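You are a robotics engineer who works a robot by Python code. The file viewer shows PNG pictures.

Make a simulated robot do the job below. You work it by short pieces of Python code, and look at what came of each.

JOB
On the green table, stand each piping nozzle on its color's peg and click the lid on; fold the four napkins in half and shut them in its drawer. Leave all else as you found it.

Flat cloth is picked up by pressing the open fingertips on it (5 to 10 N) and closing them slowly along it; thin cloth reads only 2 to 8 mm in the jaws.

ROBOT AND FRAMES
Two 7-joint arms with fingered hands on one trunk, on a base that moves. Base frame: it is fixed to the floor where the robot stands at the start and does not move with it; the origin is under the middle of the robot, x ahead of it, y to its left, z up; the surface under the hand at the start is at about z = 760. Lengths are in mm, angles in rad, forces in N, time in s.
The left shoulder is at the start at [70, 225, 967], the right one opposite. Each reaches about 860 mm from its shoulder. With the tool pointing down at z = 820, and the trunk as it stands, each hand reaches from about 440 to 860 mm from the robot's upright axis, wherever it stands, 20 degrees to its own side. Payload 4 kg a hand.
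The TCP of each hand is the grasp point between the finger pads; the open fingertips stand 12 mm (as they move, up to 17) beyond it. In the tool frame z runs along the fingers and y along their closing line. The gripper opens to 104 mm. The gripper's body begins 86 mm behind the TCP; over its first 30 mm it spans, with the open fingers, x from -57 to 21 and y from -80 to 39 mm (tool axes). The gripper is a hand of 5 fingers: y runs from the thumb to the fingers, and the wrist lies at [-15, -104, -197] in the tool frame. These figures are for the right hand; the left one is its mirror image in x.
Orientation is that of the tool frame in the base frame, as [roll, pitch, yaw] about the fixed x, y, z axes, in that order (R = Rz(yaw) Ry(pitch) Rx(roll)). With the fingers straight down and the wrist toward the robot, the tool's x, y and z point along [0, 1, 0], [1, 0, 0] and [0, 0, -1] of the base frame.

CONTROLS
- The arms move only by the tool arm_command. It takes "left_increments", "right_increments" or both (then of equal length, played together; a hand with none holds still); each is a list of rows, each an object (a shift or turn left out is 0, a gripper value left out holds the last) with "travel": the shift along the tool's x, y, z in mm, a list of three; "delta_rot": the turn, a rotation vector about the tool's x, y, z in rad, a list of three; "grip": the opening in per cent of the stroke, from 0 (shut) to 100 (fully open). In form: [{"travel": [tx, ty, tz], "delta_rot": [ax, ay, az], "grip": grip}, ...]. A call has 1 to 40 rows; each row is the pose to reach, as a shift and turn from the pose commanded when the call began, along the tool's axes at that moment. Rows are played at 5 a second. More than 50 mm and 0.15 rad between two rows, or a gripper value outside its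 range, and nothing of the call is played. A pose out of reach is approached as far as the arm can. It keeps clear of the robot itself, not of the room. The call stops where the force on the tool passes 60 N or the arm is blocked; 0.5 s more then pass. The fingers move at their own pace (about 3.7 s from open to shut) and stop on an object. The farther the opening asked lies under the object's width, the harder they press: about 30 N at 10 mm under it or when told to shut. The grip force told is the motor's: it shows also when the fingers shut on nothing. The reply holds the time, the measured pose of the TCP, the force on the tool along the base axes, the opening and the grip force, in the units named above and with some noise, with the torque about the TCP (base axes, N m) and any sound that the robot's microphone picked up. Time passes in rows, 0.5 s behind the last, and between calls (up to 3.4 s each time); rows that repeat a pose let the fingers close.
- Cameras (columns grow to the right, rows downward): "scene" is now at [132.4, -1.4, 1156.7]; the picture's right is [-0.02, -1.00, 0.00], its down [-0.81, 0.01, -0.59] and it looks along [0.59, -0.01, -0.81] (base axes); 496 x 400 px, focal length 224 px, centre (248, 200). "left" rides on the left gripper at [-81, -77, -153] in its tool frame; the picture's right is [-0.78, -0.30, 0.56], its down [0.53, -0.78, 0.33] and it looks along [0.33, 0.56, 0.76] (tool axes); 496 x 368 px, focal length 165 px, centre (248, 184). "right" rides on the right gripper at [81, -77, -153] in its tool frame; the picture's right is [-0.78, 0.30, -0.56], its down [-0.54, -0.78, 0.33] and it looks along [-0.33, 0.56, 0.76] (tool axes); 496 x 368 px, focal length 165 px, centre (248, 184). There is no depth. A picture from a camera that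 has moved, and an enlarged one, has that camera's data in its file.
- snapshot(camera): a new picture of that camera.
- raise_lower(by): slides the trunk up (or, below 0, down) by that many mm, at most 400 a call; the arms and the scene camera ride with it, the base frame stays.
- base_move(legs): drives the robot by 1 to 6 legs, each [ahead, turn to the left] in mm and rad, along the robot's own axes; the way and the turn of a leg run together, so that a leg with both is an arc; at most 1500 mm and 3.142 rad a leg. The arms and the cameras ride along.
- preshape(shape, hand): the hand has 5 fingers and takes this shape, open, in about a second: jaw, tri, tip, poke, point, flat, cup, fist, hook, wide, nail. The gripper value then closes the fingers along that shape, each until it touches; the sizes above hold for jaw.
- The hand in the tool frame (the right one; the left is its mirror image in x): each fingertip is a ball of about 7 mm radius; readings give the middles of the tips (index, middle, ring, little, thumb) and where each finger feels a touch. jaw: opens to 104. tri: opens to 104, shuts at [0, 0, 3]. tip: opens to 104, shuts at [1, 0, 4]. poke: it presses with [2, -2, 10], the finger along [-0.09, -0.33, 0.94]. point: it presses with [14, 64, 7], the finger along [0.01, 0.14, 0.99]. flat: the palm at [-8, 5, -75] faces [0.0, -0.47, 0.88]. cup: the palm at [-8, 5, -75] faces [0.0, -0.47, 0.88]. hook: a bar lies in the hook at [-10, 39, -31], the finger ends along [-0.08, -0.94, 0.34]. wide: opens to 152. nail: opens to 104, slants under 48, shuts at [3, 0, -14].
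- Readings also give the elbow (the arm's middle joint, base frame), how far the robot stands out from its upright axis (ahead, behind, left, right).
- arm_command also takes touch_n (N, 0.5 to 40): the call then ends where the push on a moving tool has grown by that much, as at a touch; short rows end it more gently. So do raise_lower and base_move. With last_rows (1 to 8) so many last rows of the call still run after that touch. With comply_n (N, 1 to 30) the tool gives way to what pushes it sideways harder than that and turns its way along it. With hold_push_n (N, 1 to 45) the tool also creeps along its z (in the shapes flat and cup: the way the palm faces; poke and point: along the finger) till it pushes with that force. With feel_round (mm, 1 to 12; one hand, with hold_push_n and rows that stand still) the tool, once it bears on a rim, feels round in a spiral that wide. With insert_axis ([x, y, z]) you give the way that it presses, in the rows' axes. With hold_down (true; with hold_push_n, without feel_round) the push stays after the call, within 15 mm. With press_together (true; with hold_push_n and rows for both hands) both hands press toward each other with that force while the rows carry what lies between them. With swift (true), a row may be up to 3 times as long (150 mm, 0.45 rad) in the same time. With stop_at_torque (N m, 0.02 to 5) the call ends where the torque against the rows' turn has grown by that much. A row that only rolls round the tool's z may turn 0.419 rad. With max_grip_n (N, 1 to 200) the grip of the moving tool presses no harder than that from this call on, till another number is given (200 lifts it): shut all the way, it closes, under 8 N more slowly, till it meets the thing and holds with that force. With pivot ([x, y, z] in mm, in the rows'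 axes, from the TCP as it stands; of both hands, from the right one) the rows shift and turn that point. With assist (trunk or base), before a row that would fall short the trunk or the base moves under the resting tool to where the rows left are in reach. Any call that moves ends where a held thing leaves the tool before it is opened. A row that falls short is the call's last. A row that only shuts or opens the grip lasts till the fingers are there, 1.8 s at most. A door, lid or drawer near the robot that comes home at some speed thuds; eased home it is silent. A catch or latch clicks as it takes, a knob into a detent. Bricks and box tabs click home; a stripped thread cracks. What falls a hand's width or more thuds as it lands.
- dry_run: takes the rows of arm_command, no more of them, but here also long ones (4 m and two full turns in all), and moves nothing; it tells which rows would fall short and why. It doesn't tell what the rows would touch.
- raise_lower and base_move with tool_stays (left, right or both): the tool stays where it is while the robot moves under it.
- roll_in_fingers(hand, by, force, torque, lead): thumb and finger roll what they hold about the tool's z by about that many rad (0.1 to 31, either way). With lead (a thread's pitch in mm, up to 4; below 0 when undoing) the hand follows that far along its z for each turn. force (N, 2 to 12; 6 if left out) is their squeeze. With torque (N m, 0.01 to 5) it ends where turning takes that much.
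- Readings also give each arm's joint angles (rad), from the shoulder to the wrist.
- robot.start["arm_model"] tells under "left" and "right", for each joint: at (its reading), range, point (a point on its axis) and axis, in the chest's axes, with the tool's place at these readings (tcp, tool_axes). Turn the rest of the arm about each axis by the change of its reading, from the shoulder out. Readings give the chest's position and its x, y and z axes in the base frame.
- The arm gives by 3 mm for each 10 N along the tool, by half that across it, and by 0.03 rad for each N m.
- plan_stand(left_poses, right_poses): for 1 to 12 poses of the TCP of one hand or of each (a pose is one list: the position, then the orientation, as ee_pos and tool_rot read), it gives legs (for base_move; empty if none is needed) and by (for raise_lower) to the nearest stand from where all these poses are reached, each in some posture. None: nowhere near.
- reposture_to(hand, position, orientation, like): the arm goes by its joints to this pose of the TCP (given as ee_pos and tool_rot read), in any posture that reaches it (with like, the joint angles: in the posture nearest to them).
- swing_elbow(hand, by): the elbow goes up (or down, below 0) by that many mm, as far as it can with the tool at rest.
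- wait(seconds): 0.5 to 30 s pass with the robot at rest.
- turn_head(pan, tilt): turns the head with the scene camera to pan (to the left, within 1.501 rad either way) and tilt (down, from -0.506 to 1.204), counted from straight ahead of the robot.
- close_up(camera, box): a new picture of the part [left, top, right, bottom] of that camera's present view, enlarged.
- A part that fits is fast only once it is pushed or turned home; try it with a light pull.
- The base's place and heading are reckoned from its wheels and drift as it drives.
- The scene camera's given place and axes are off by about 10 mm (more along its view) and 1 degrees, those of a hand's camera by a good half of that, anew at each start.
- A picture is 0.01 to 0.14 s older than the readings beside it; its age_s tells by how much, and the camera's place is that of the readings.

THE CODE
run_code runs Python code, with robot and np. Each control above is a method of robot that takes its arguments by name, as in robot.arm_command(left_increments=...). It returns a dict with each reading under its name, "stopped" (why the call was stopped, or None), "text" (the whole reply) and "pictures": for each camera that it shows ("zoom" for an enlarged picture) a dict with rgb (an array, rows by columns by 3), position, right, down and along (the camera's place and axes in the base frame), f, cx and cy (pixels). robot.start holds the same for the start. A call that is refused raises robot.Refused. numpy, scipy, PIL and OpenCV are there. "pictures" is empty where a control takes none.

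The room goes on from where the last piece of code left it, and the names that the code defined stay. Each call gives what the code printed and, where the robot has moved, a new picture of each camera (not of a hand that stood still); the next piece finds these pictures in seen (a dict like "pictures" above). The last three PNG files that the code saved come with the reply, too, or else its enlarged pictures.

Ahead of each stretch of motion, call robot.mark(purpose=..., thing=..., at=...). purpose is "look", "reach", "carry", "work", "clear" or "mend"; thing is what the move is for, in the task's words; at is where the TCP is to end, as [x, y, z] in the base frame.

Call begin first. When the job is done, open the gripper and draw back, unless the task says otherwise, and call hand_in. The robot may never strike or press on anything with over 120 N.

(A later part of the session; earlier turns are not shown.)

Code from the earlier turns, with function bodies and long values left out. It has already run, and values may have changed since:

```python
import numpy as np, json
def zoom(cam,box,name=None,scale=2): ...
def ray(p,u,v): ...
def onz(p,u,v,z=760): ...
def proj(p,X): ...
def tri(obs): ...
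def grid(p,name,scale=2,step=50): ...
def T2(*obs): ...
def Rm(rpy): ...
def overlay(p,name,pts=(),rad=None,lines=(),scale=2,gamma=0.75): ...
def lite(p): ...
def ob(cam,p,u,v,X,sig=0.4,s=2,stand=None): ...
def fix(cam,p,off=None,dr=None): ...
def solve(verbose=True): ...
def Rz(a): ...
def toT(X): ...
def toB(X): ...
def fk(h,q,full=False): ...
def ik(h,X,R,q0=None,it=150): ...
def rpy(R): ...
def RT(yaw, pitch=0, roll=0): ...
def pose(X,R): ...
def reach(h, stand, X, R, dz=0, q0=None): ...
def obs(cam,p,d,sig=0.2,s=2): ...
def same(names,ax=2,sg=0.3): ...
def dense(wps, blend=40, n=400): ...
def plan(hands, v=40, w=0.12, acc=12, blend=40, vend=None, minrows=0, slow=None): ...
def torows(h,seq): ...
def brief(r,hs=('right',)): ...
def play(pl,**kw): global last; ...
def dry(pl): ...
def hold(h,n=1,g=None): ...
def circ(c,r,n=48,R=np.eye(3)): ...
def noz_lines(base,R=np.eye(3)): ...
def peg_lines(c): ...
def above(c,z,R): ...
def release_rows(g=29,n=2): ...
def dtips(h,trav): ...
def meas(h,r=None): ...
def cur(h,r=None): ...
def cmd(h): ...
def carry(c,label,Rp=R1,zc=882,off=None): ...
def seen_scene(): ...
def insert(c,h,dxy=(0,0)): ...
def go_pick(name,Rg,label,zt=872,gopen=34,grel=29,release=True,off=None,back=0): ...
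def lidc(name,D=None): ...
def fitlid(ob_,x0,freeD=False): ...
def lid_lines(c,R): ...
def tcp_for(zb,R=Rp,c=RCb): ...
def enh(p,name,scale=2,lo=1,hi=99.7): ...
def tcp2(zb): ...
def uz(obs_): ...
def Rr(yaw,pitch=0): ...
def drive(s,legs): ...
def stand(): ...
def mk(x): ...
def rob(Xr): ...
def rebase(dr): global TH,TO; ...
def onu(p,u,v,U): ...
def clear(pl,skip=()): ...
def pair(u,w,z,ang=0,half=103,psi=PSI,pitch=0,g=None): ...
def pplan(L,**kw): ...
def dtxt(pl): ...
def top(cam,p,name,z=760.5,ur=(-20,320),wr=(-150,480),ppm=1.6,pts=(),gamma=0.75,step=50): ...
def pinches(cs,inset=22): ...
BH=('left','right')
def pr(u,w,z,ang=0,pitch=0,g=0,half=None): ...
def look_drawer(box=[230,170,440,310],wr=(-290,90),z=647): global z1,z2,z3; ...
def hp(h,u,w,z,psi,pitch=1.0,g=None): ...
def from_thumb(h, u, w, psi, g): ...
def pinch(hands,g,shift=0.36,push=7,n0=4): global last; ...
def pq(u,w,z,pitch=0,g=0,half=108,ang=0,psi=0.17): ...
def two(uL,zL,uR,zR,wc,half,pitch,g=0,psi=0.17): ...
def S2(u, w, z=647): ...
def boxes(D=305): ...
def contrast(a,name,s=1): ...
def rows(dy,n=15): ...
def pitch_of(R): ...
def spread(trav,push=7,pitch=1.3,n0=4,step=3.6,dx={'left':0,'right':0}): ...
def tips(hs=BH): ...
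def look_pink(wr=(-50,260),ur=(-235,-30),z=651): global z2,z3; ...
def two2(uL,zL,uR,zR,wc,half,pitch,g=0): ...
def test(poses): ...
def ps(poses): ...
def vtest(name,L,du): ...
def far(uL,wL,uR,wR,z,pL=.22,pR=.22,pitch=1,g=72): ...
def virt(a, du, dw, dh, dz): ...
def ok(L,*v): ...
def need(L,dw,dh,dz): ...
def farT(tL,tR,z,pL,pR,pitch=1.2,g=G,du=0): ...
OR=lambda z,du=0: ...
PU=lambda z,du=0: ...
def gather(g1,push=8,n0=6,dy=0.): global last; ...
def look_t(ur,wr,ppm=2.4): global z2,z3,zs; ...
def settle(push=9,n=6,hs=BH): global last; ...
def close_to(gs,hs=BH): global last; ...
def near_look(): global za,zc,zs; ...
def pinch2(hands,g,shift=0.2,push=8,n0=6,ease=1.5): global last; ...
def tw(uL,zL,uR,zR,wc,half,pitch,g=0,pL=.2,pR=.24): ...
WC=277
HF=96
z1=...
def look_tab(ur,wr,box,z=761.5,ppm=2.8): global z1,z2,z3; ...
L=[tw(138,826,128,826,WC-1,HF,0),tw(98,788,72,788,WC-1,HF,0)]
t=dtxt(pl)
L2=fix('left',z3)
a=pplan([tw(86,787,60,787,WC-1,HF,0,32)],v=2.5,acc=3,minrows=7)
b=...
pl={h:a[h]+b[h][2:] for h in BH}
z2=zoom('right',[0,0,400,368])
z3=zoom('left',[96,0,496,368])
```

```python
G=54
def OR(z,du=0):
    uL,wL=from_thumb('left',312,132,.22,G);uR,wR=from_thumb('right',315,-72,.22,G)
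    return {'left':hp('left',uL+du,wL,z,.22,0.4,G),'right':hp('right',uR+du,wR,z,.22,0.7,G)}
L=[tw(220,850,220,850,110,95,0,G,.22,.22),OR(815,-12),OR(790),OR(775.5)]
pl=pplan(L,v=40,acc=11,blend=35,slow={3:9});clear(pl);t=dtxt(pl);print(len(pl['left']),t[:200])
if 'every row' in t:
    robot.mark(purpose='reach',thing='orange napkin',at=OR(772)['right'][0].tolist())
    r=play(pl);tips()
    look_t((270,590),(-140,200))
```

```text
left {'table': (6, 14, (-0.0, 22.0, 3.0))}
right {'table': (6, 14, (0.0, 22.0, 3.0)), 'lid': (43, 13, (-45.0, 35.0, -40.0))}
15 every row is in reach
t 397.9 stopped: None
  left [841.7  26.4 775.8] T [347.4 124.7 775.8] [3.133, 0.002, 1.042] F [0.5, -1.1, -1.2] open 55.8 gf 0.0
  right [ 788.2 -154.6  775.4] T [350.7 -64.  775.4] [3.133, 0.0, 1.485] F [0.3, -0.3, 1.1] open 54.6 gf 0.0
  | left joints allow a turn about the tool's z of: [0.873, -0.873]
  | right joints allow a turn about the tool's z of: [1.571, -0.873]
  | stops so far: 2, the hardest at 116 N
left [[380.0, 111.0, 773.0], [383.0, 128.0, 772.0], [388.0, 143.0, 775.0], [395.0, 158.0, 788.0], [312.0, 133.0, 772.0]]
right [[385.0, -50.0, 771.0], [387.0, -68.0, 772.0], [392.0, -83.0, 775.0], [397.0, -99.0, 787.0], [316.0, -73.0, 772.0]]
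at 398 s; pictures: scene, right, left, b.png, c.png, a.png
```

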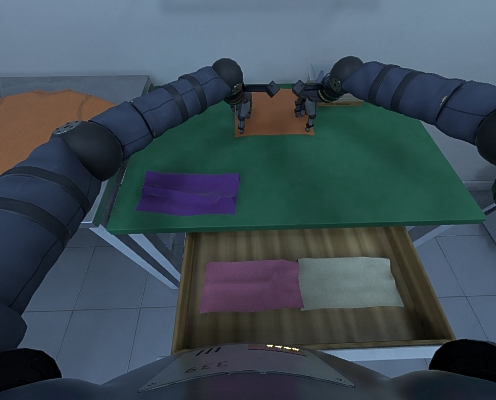

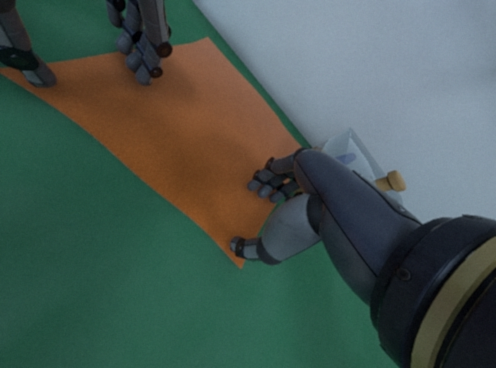

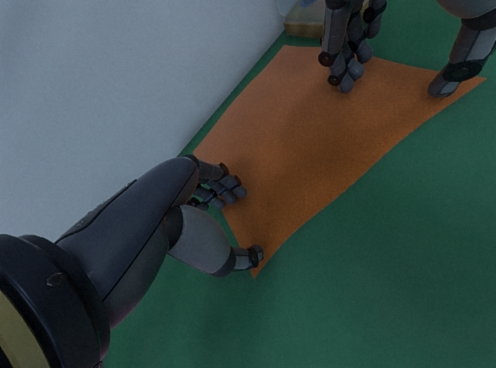

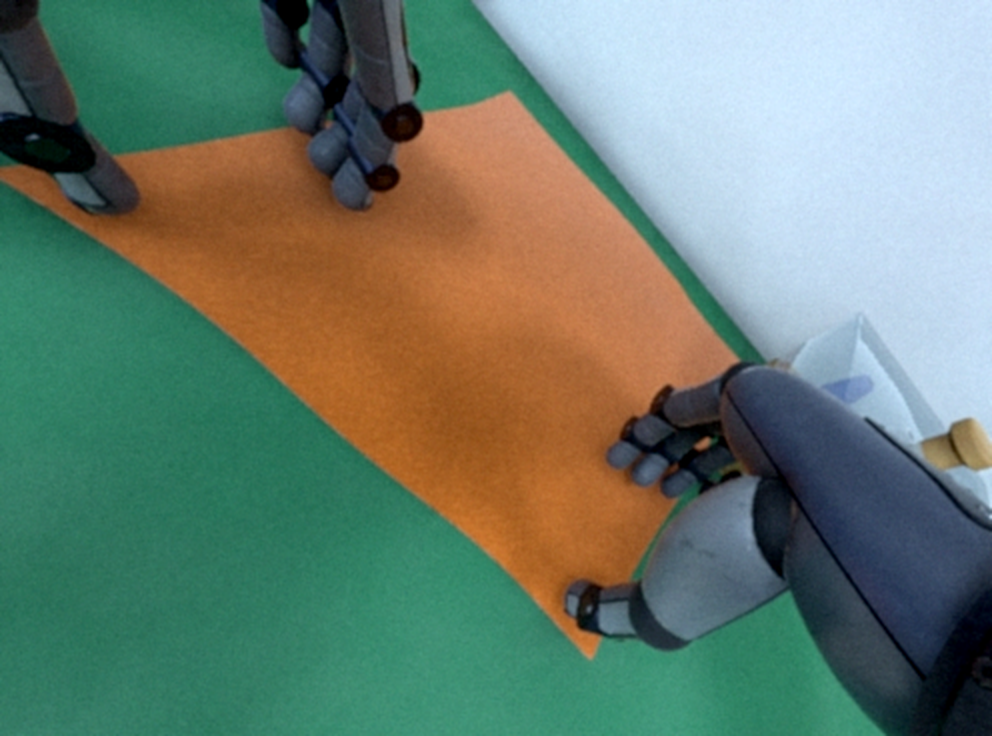

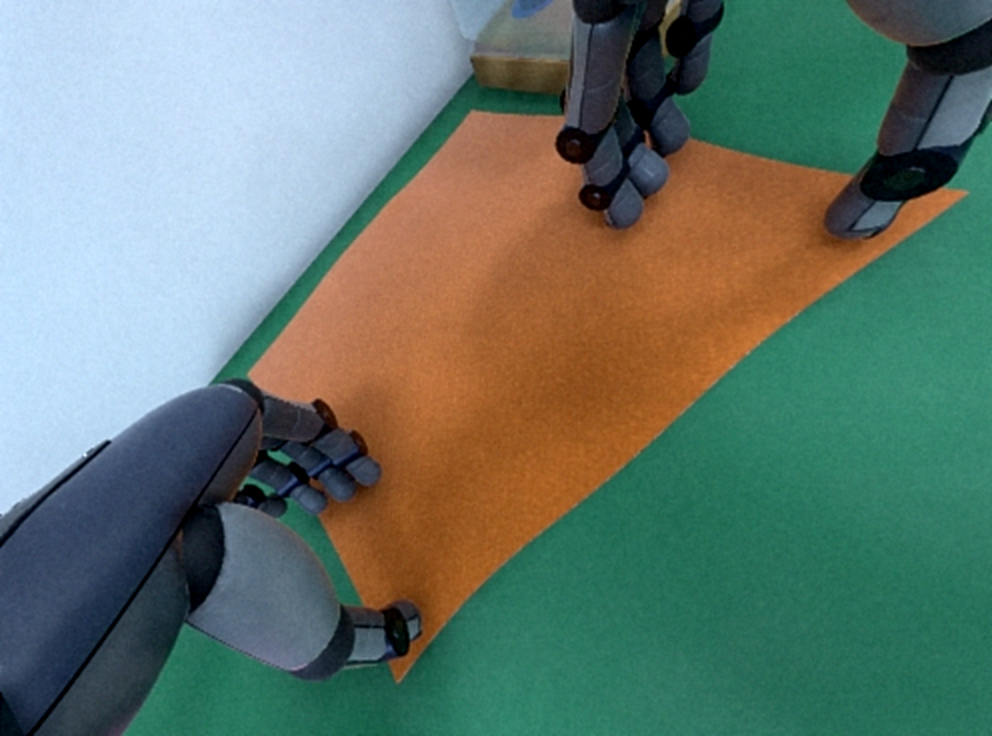

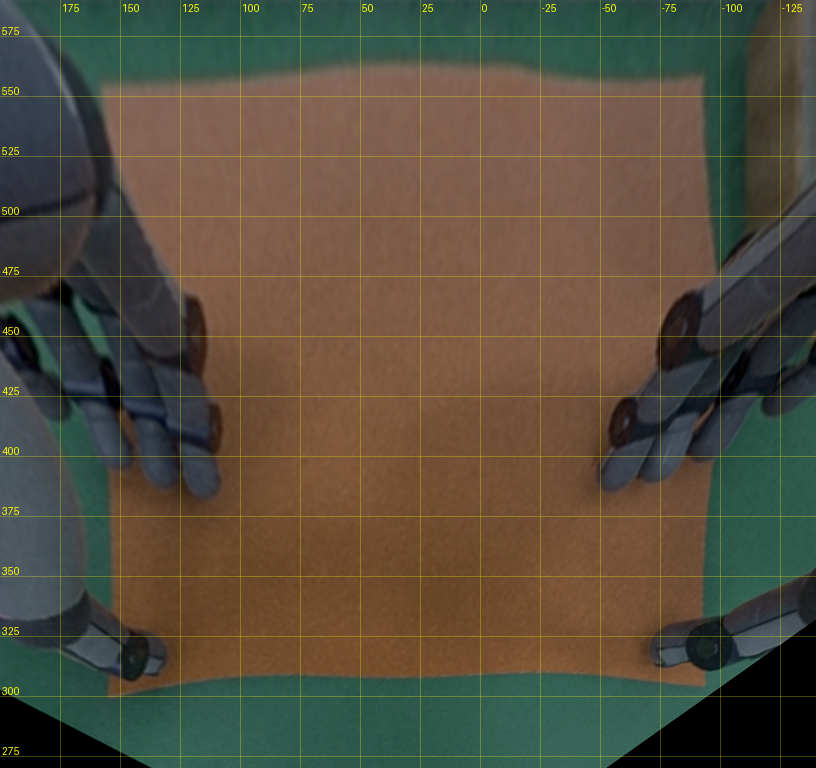

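```python
r=pinch2(BH,54,shift=0.1,push=8.5,n0=7)
near_look()
zs=zoom('scene',[215,70,335,150]);_=top('scene',zs,'b.png',z=760.5,ur=(280,590),wr=(-140,200),ppm=2.6,step=25)
```

```text
t 402.6 stopped: stopped in row 11 (left hand): the held thing left the tool; the commanded pose is now the measured one
  left [841.3  26.6 772.2] T [346.9 124.8 772.2] [3.121, 0.002, 1.044] F [0.0, 0.1, 3.9] open 0.0 gf 0.1
  right [ 787.8 -151.9  772.8] T [349.5 -61.5 772.8] [3.122, -0.007, 1.485] F [-2.0, 0.6, 4.7] open 2.7 gf 30.0
  | left joints allow a turn about the tool's z of: [0.873, -0.873]
  | right joints allow a turn about the tool's z of: [1.571, -0.873]
  | stops so far: 2, the hardest at 116 N
  | stopped in row 11 (left hand): the held thing left the tool; the commanded pose is now the measured one
left [[348.0, 117.0, 768.0], [349.0, 136.0, 768.0], [353.0, 150.0, 772.0], [358.0, 167.0, 784.0], [343.0, 127.0, 770.0]]
right [[351.0, -55.0, 769.0], [359.0, -70.0, 770.0], [356.0, -89.0, 772.0], [360.0, -103.0, 785.0], [339.0, -65.0, 772.0]]
at 405 s; pictures: scene, right, left, a.png, c.png, b.png
```

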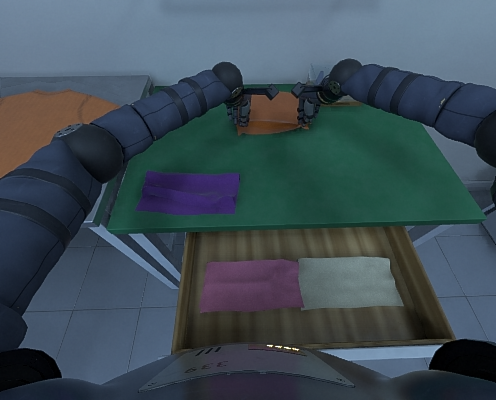

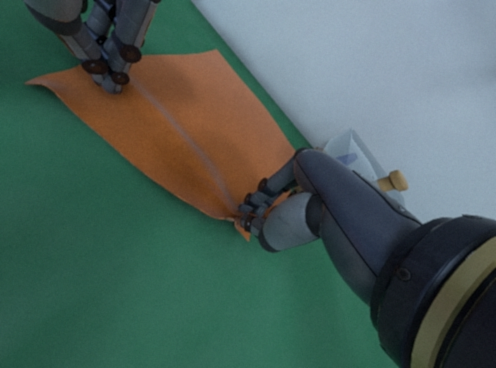

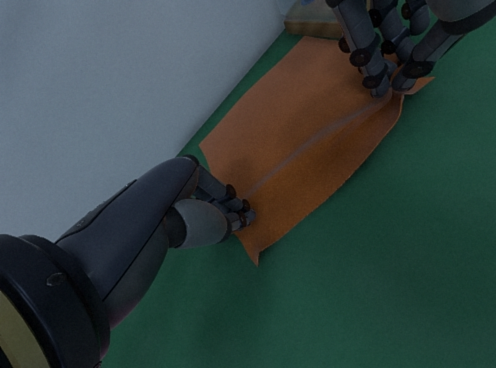

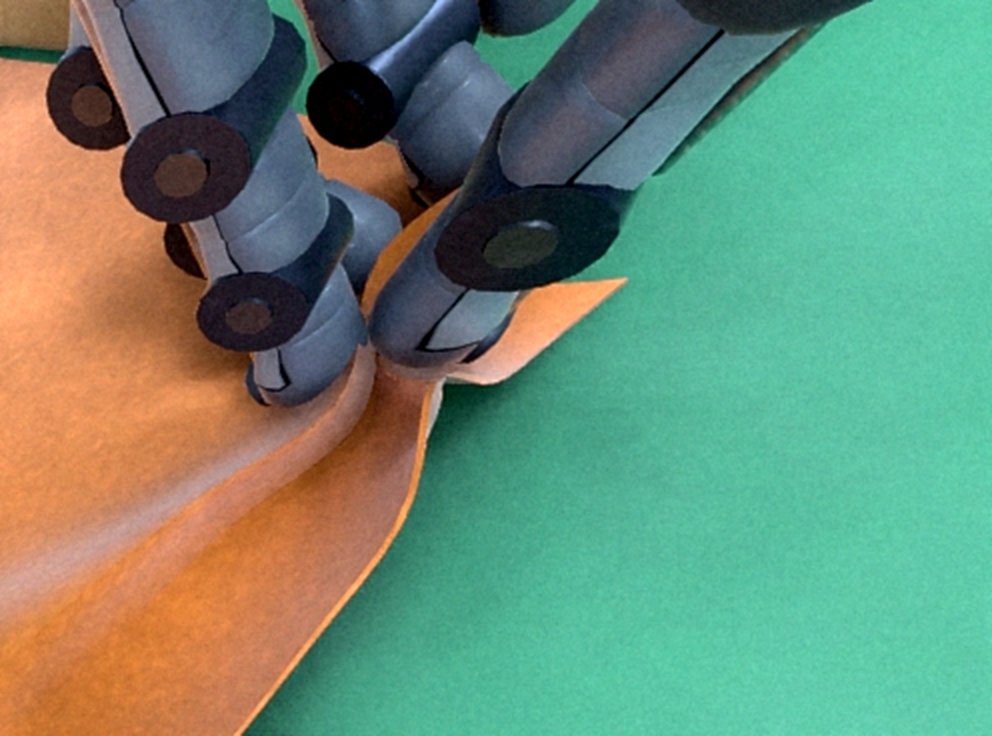

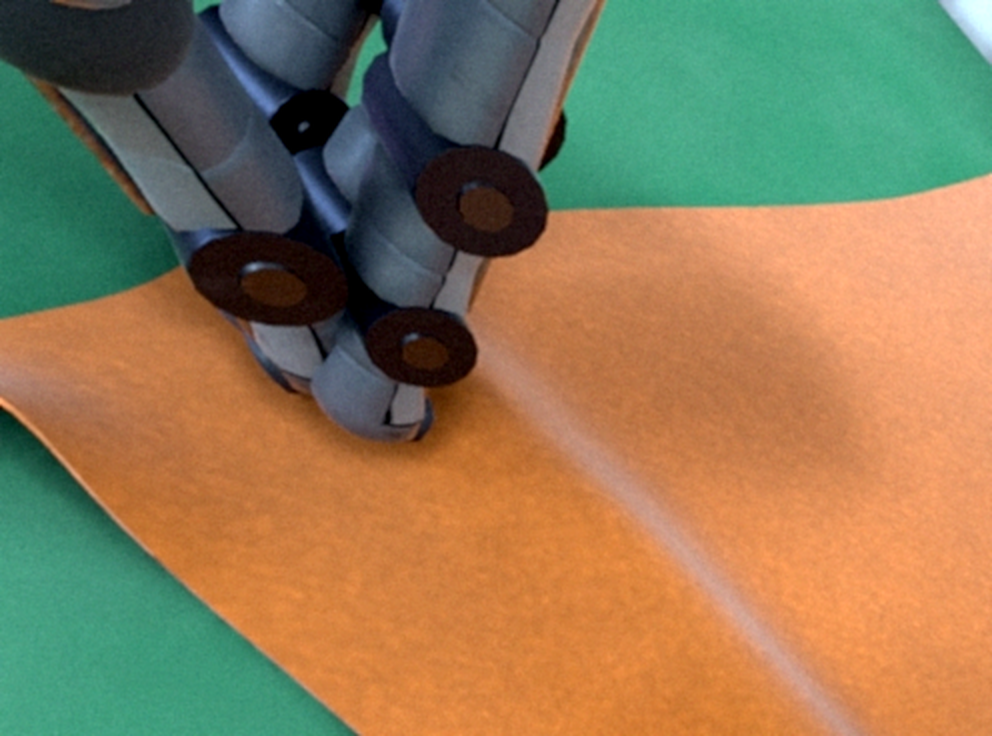

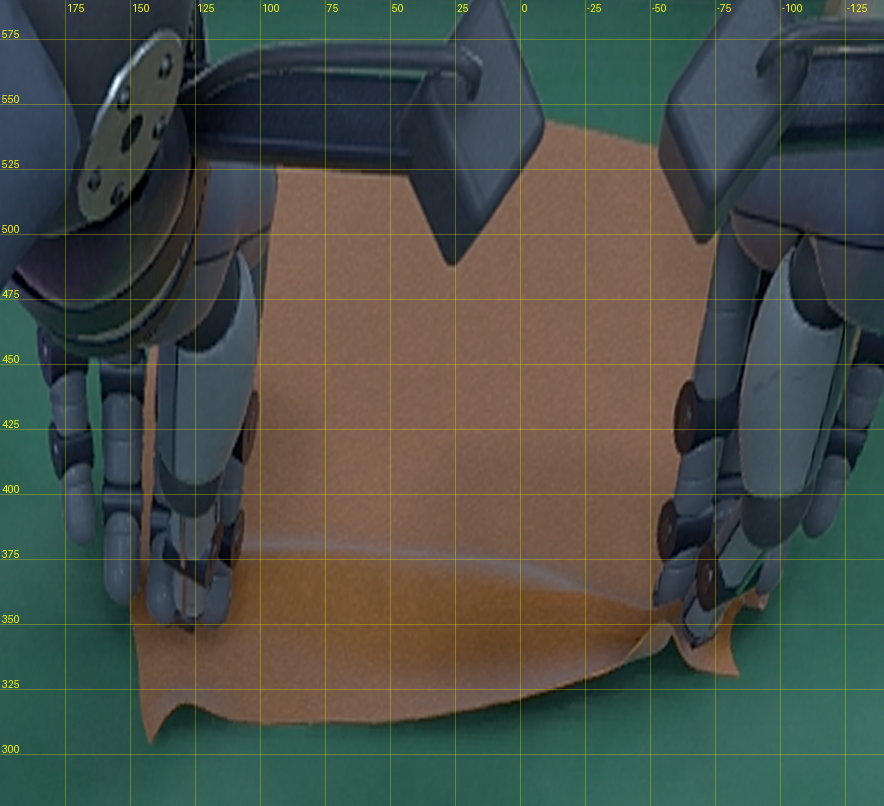

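```python
G=62
uL,wL=from_thumb('left',320,128,.22,G);print(uL,wL)
pl=plan({'left':[hp('left',349,124,792,.22,0.7,G),hp('left',uL,wL,793,.22,0.7,G),hp('left',uL,wL,776,.22,0.7,G)]},v=6,acc=4,blend=5,slow={1:1.6})
clear(pl);t=dtxt(pl);print(len(pl['left']),t[:100])
if 'every row' in t:
    robot.mark(purpose='mend',thing='orange napkin',at=toB([uL,wL,772]).tolist())
    r=play(pl);tips(('left',))
    near_look();zd=zoom('left',[190,140,330,300]);enh(zd,'a.png')
    zs=zoom('scene',[215,70,335,150]);_=top('scene',zs,'b.png',z=760.5,ur=(280,590),wr=(-140,200),ppm=2.6,step=25)
```

```text
359.2701133610636 119.21843996722582
left {'table': (4, 0, (-0.0, 22.0, 3.0))}
15 every row is in reach
t 411.2 stopped: None
  left [850.6  17.7 776.8] T [358.5 119.1 776.8] [3.122, 0.003, 1.044] F [0.0, -0.1, 0.1] open 66.9 gf 0.0
  | left joints allow a turn about the tool's z of: [0.698, -0.698]
  | stops so far: 2, the hardest at 116 N
left [[395.0, 105.0, 774.0], [400.0, 121.0, 773.0], [403.0, 136.0, 778.0], [409.0, 152.0, 790.0], [318.0, 128.0, 773.0]]
at 411 s; pictures: scene, left, c.png, a.png, b.png
```

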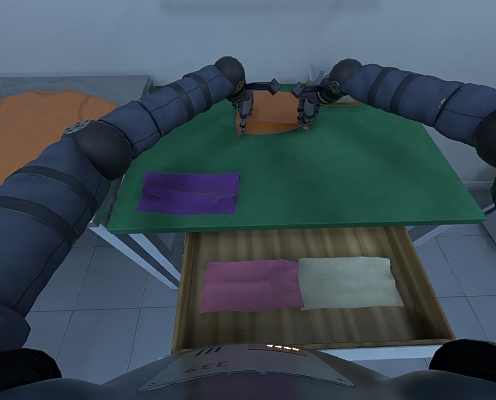

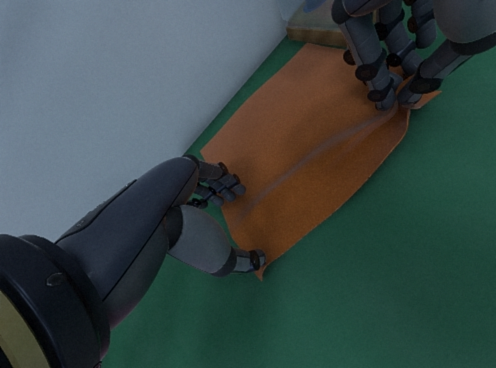

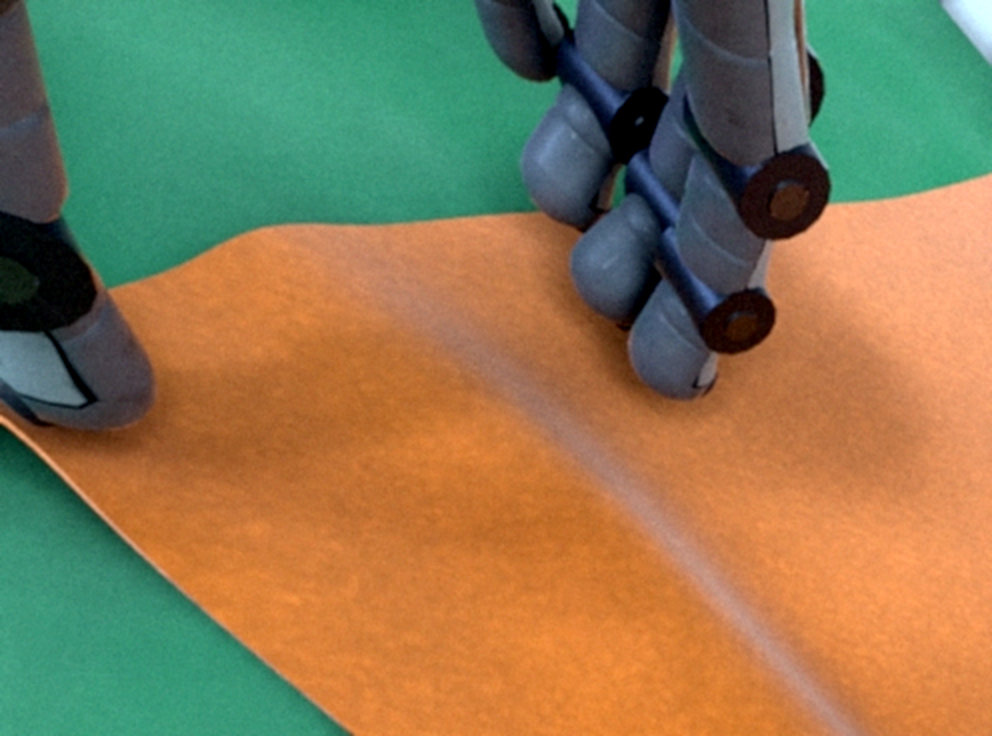

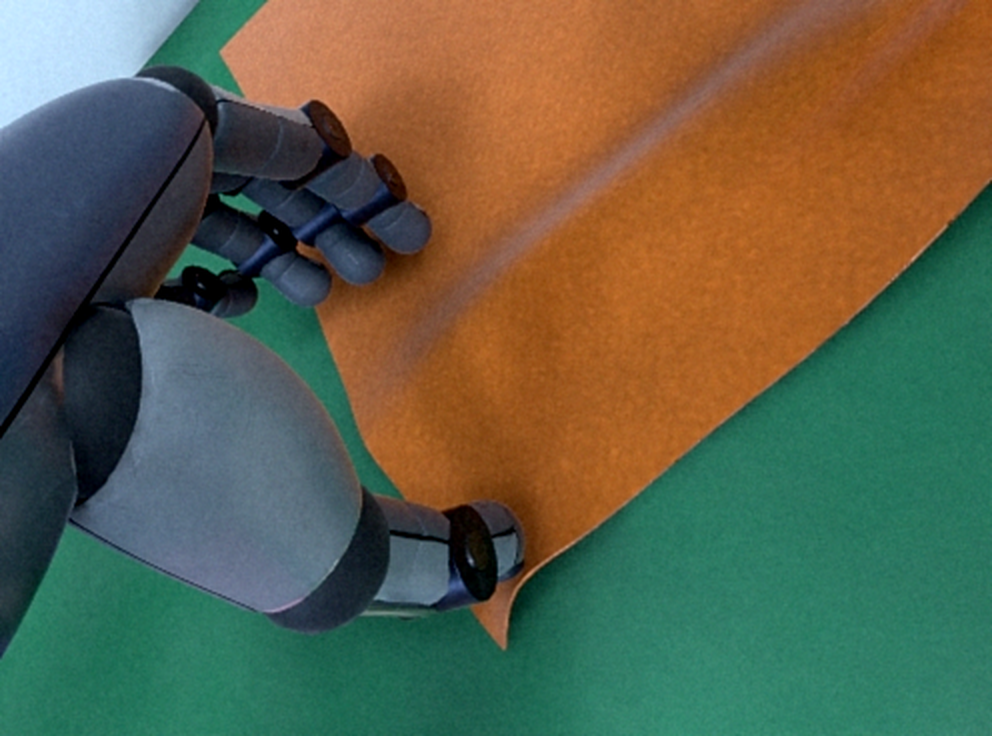

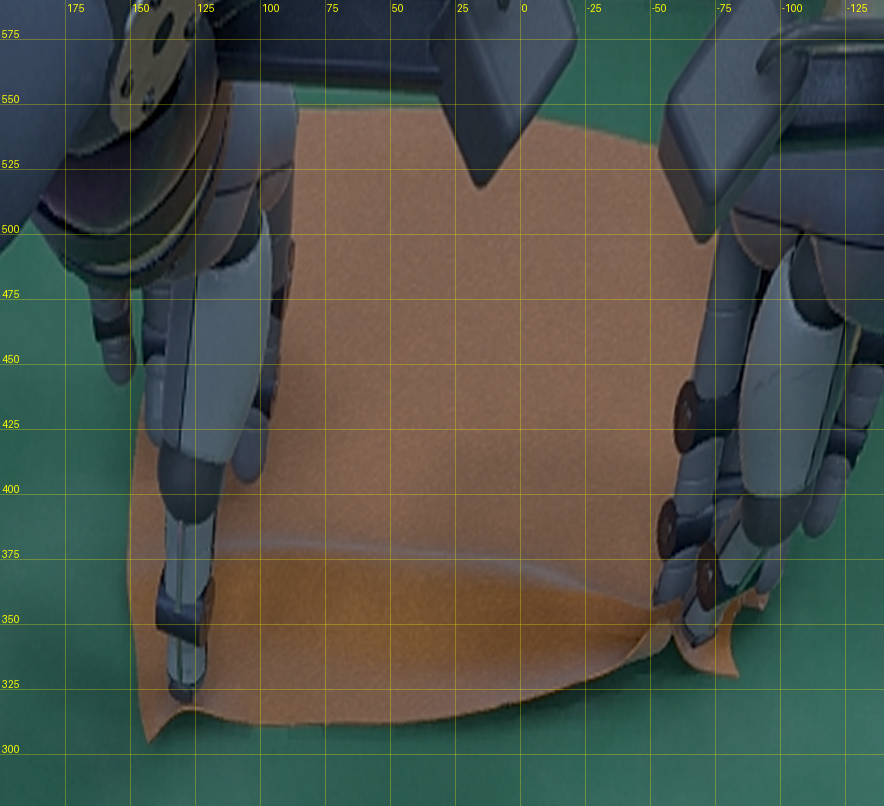

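```python
r=pinch2(('left',),64,shift=0.1,push=8.5,n0=7)
near_look()
zs=zoom('scene',[215,70,335,150]);_=top('scene',zs,'b.png',z=760.5,ur=(280,590),wr=(-140,200),ppm=2.6,step=25)
```

```text
t 417.4 stopped: None
  left [846.2  20.8 773. ] T [353.3 120.7 773. ] [3.121, 0.005, 1.044] F [10.3, -3.3, 22.6] open 0.0 gf 30.4
  | left joints allow a turn about the tool's z of: [0.873, -0.873]
  | stops so far: 2, the hardest at 116 N
left [[361.0, 113.0, 768.0], [348.0, 132.0, 773.0], [360.0, 147.0, 773.0], [399.0, 155.0, 786.0], [353.0, 115.0, 775.0]]
at 418 s; pictures: scene, left, a.png, c.png, b.png
```

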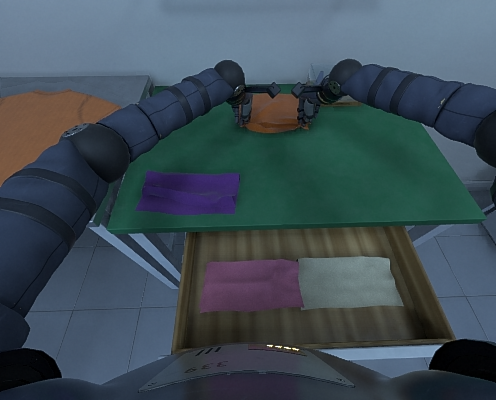

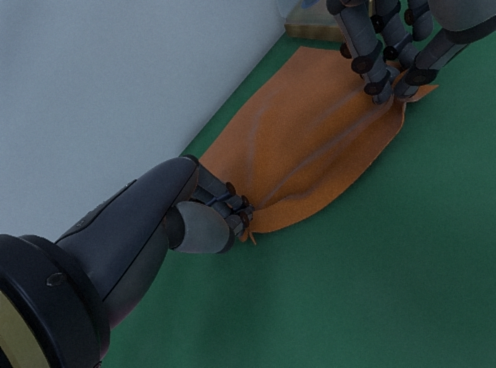

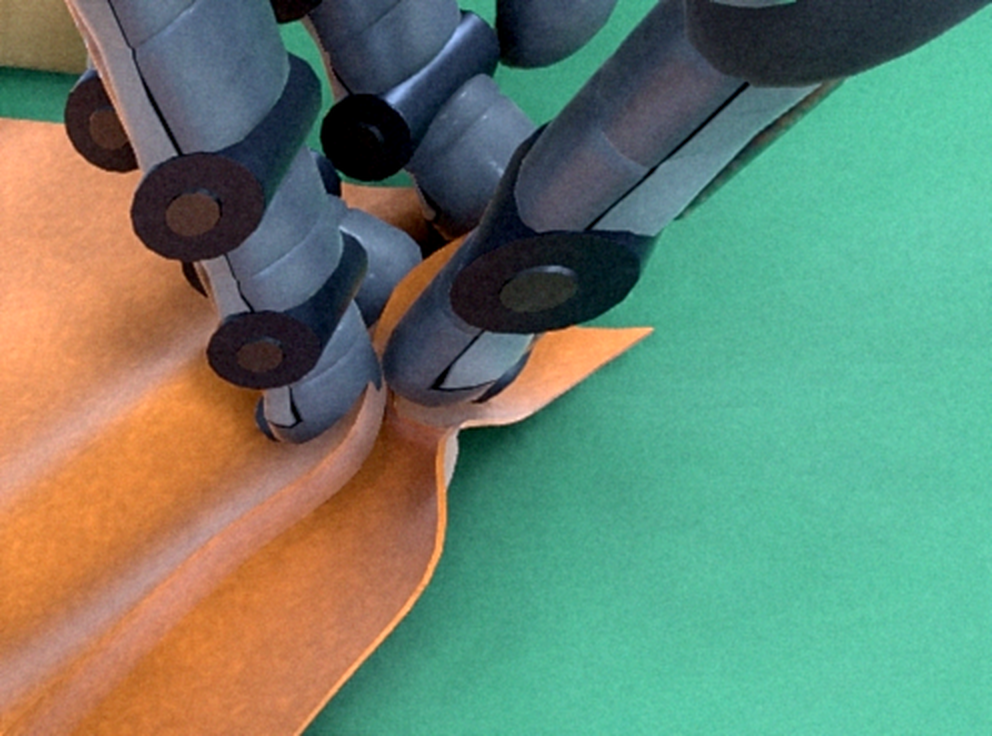

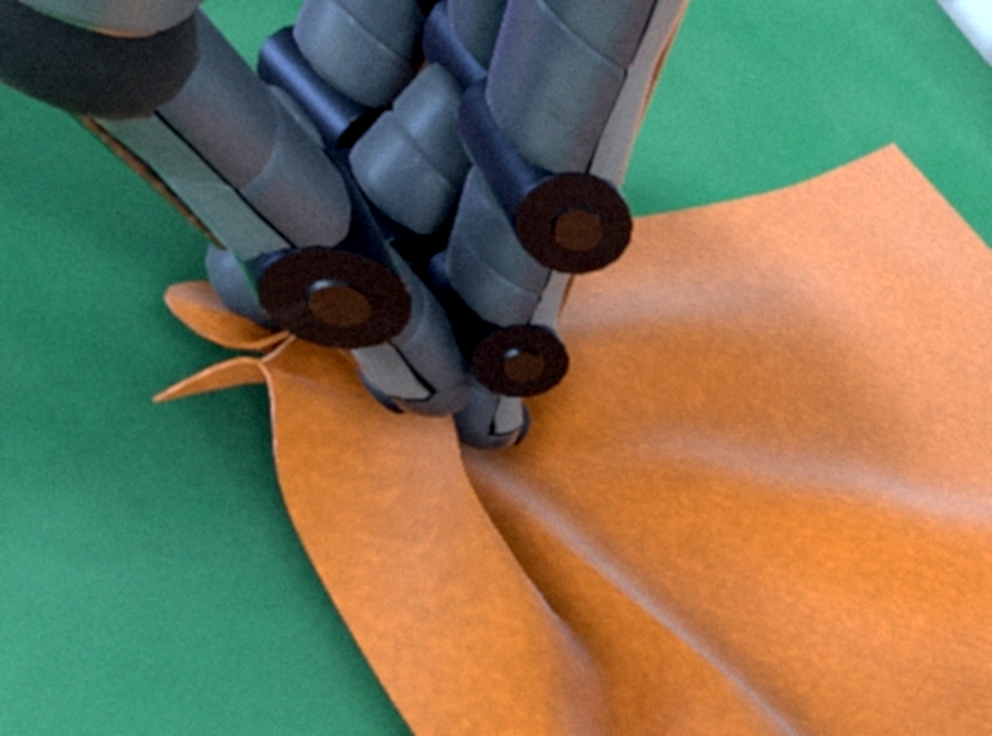

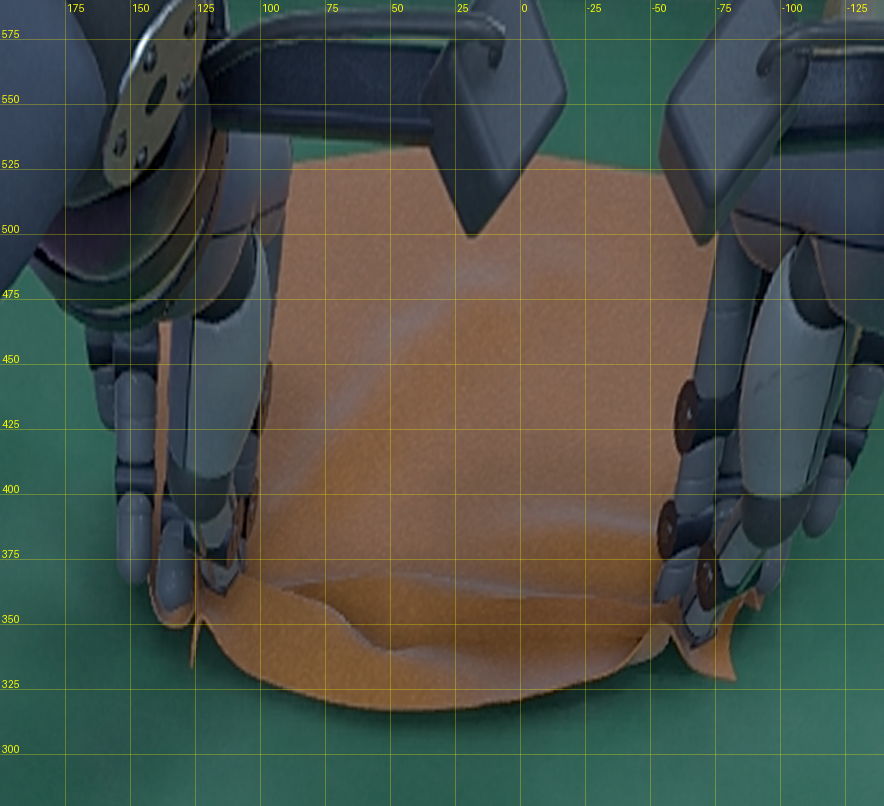

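```python
WC=0;HF=95
def to(uL,zL,uR,zR,wc,half,pitch,g=0): return tw(uL,zL,uR,zR,wc,half,pitch,g,.22,.22)
pl=pplan([to(345,815,342,815,29,92,0.5)],v=14,acc=5,vend=10)
robot.mark(purpose='carry',thing='orange napkin',at=toB([30,-95,970]).tolist())
r=play(pl);tips()
if min(r[h+'_grasp_force'] for h in BH)>20:
    L=[to(315,880,315,880,26,94,-2),to(215,950,215,950,15,HF,-10),to(100,972,100,972,3,HF,-18),to(30,972,30,972,WC,HF,-24)]
    pl=pplan(L,v=34,acc=8,blend=45);clear(pl);t=dtxt(pl);print(len(pl['left']),t[:200])
    if 'every row' in t:
        r=play(pl)
z1=zoom('scene',[210,90,430,250]);z2=zoom('right',[0,0,400,368]);z3=zoom('left',[96,0,496,368]);enh(z1,'a.png');enh(z2,'b.png');enh(z3,'c.png')
```

```text
t 419.1 stopped: None
  left [839.   24.  814.8] T [345.5 121.6 814.8] [3.13, 0.0, 1.044] F [-0.9, -1.9, -0.5] open 0.0 gf 30.3
  right [ 780.3 -151.2  815. ] T [342.1 -63.1 815. ] [3.131, 0.0, 1.487] F [0.4, 0.7, -0.3] open 1.2 gf 30.4
  | left joints allow a turn about the tool's z of: [0.873, -0.873]
  | right joints allow a turn about the tool's z of: [1.571, -1.047]
  | stops so far: 2, the hardest at 116 N
left [[353.0, 112.0, 809.0], [340.0, 133.0, 815.0], [352.0, 148.0, 815.0], [391.0, 155.0, 827.0], [348.0, 117.0, 817.0]]
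right [[344.0, -57.0, 811.0], [351.0, -73.0, 812.0], [349.0, -90.0, 814.0], [353.0, -104.0, 827.0], [333.0, -66.0, 814.0]]
left {'table': (51, 0, (-0.0, 22.0, 3.0))}
right {'table': (51, 0, (0.0, 22.0, 3.0)), 'lid': (53, 0, (-45.0, 35.0, -40.0))}
15 every row is in reach
t 422.8 stopped: stopped in row 15 (right hand): the held thing left the tool; the commanded pose is now the measured one
  left [531.   92.9 971.8] T [ 31.   94.8 971.8] [-2.719, -0.005, 1.049] F [-0.2, -1.0, -0.3] open 0.0 gf 29.8
  right [473.  -88.3 972.2] T [ 30.1 -95.4 972.2] [-2.723, -0.001, 1.486] F [0.7, 1.0, 0.7] open 0.0 gf 30.0
  | left joints allow a turn about the tool's z of: [2.793, -1.571]
  | right joints allow a turn about the tool's z of: [2.443, -2.618]
  | stops so far: 2, the hardest at 116 N
  | stopped in row 15 (right hand): the held thing left the tool; the commanded pose is now the measured one
at 424 s; pictures: scene, right, left, a.png, b.png, c.png
```

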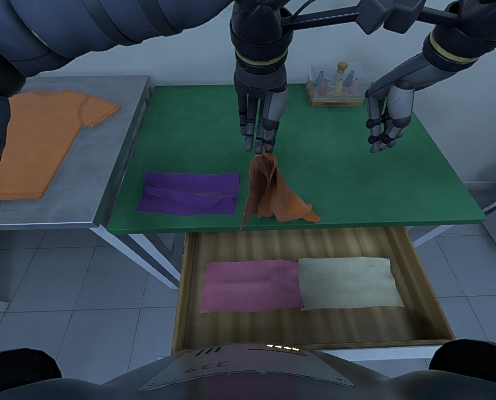

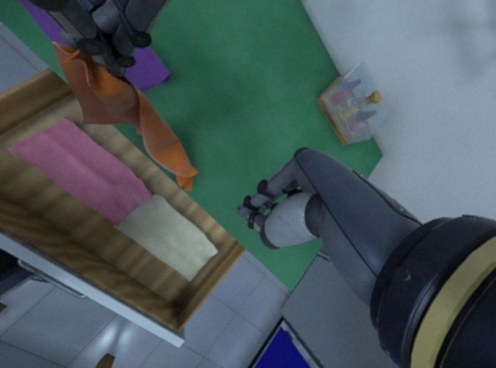

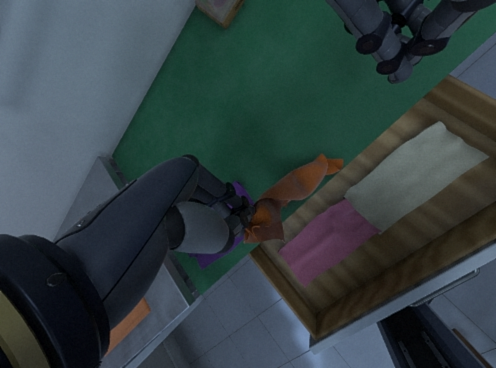

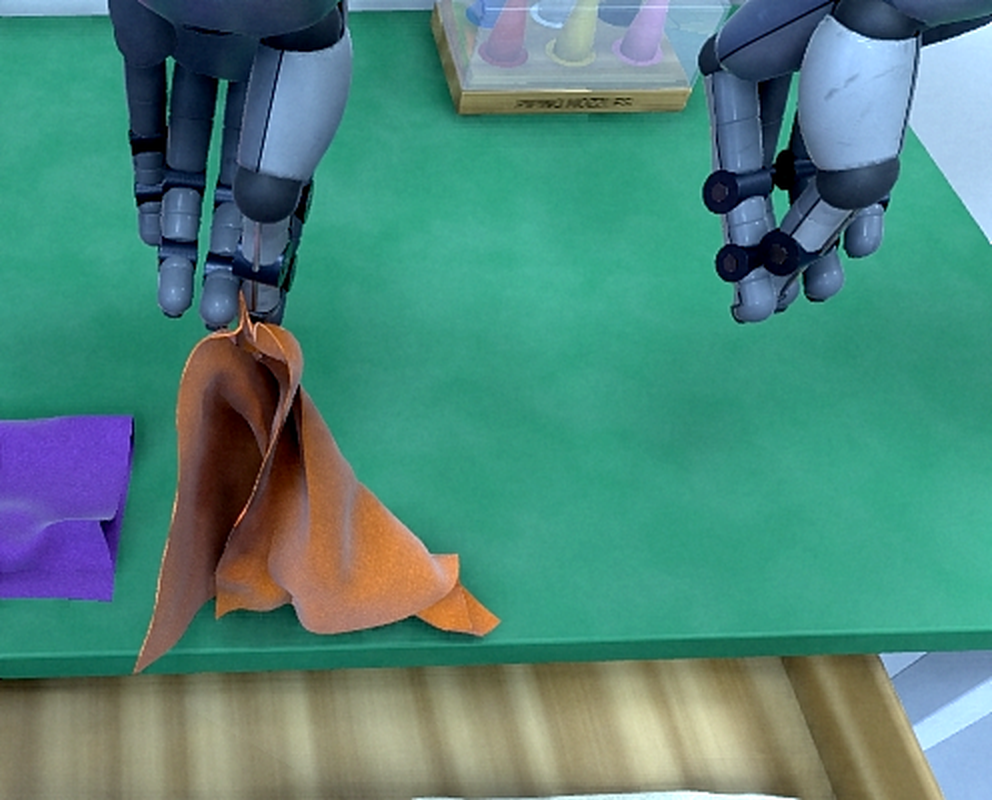

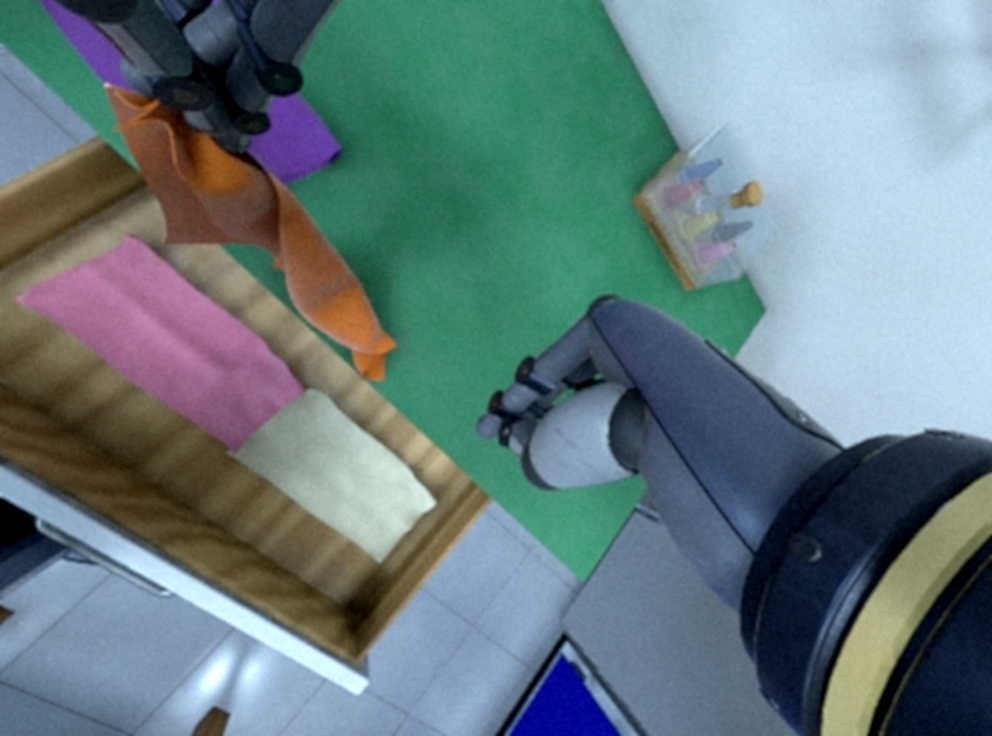

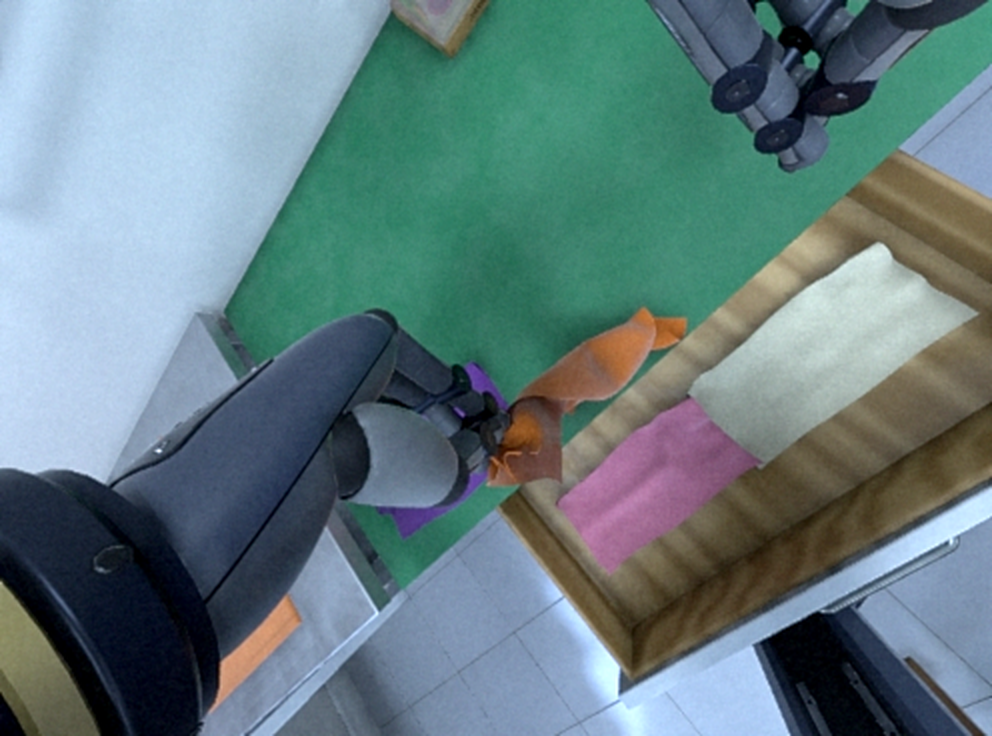

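```python
za=zoom('right',[30,20,190,180]);enh(za,'a.png')
zb=zoom('left',[230,130,390,270]);enh(zb,'b.png')
zs=zoom('scene',[225,140,335,240]);enh(zs,'c.png')
R2=fix('right',z2);L2=fix('left',z3);S1=fix('scene',z1)
for n,o in (('D',((S1,137,672),(R2,166,243),(L2,560,480))),('B',((S1,217,617),(R2,275,267),(L2,570,412))),('C',((S1,500,623),(R2,384,380),(L2,686,318)))):
    X,e=T2(*o);print(n,toT(X),e)
tips()
```

```text
D [-28.9 146.1 793.7] [5.4, 1.9, 6.0]
B [ 17.8  99.8 754.6] [1.2, 2.2, 3.0]
C [  9.2 -53.7 753.6] [1.0, 0.8, 1.3]
left [[35.0, 87.0, 963.0], [25.0, 106.0, 976.0], [37.0, 121.0, 972.0], [78.0, 129.0, 968.0], [34.0, 90.0, 972.0]]
right [[24.0, -91.0, 973.0], [36.0, -106.0, 969.0], [37.0, -123.0, 971.0], [45.0, -135.0, 983.0], [33.0, -98.0, 973.0]]
at 424 s; pictures: a.png, b.png, c.png
```

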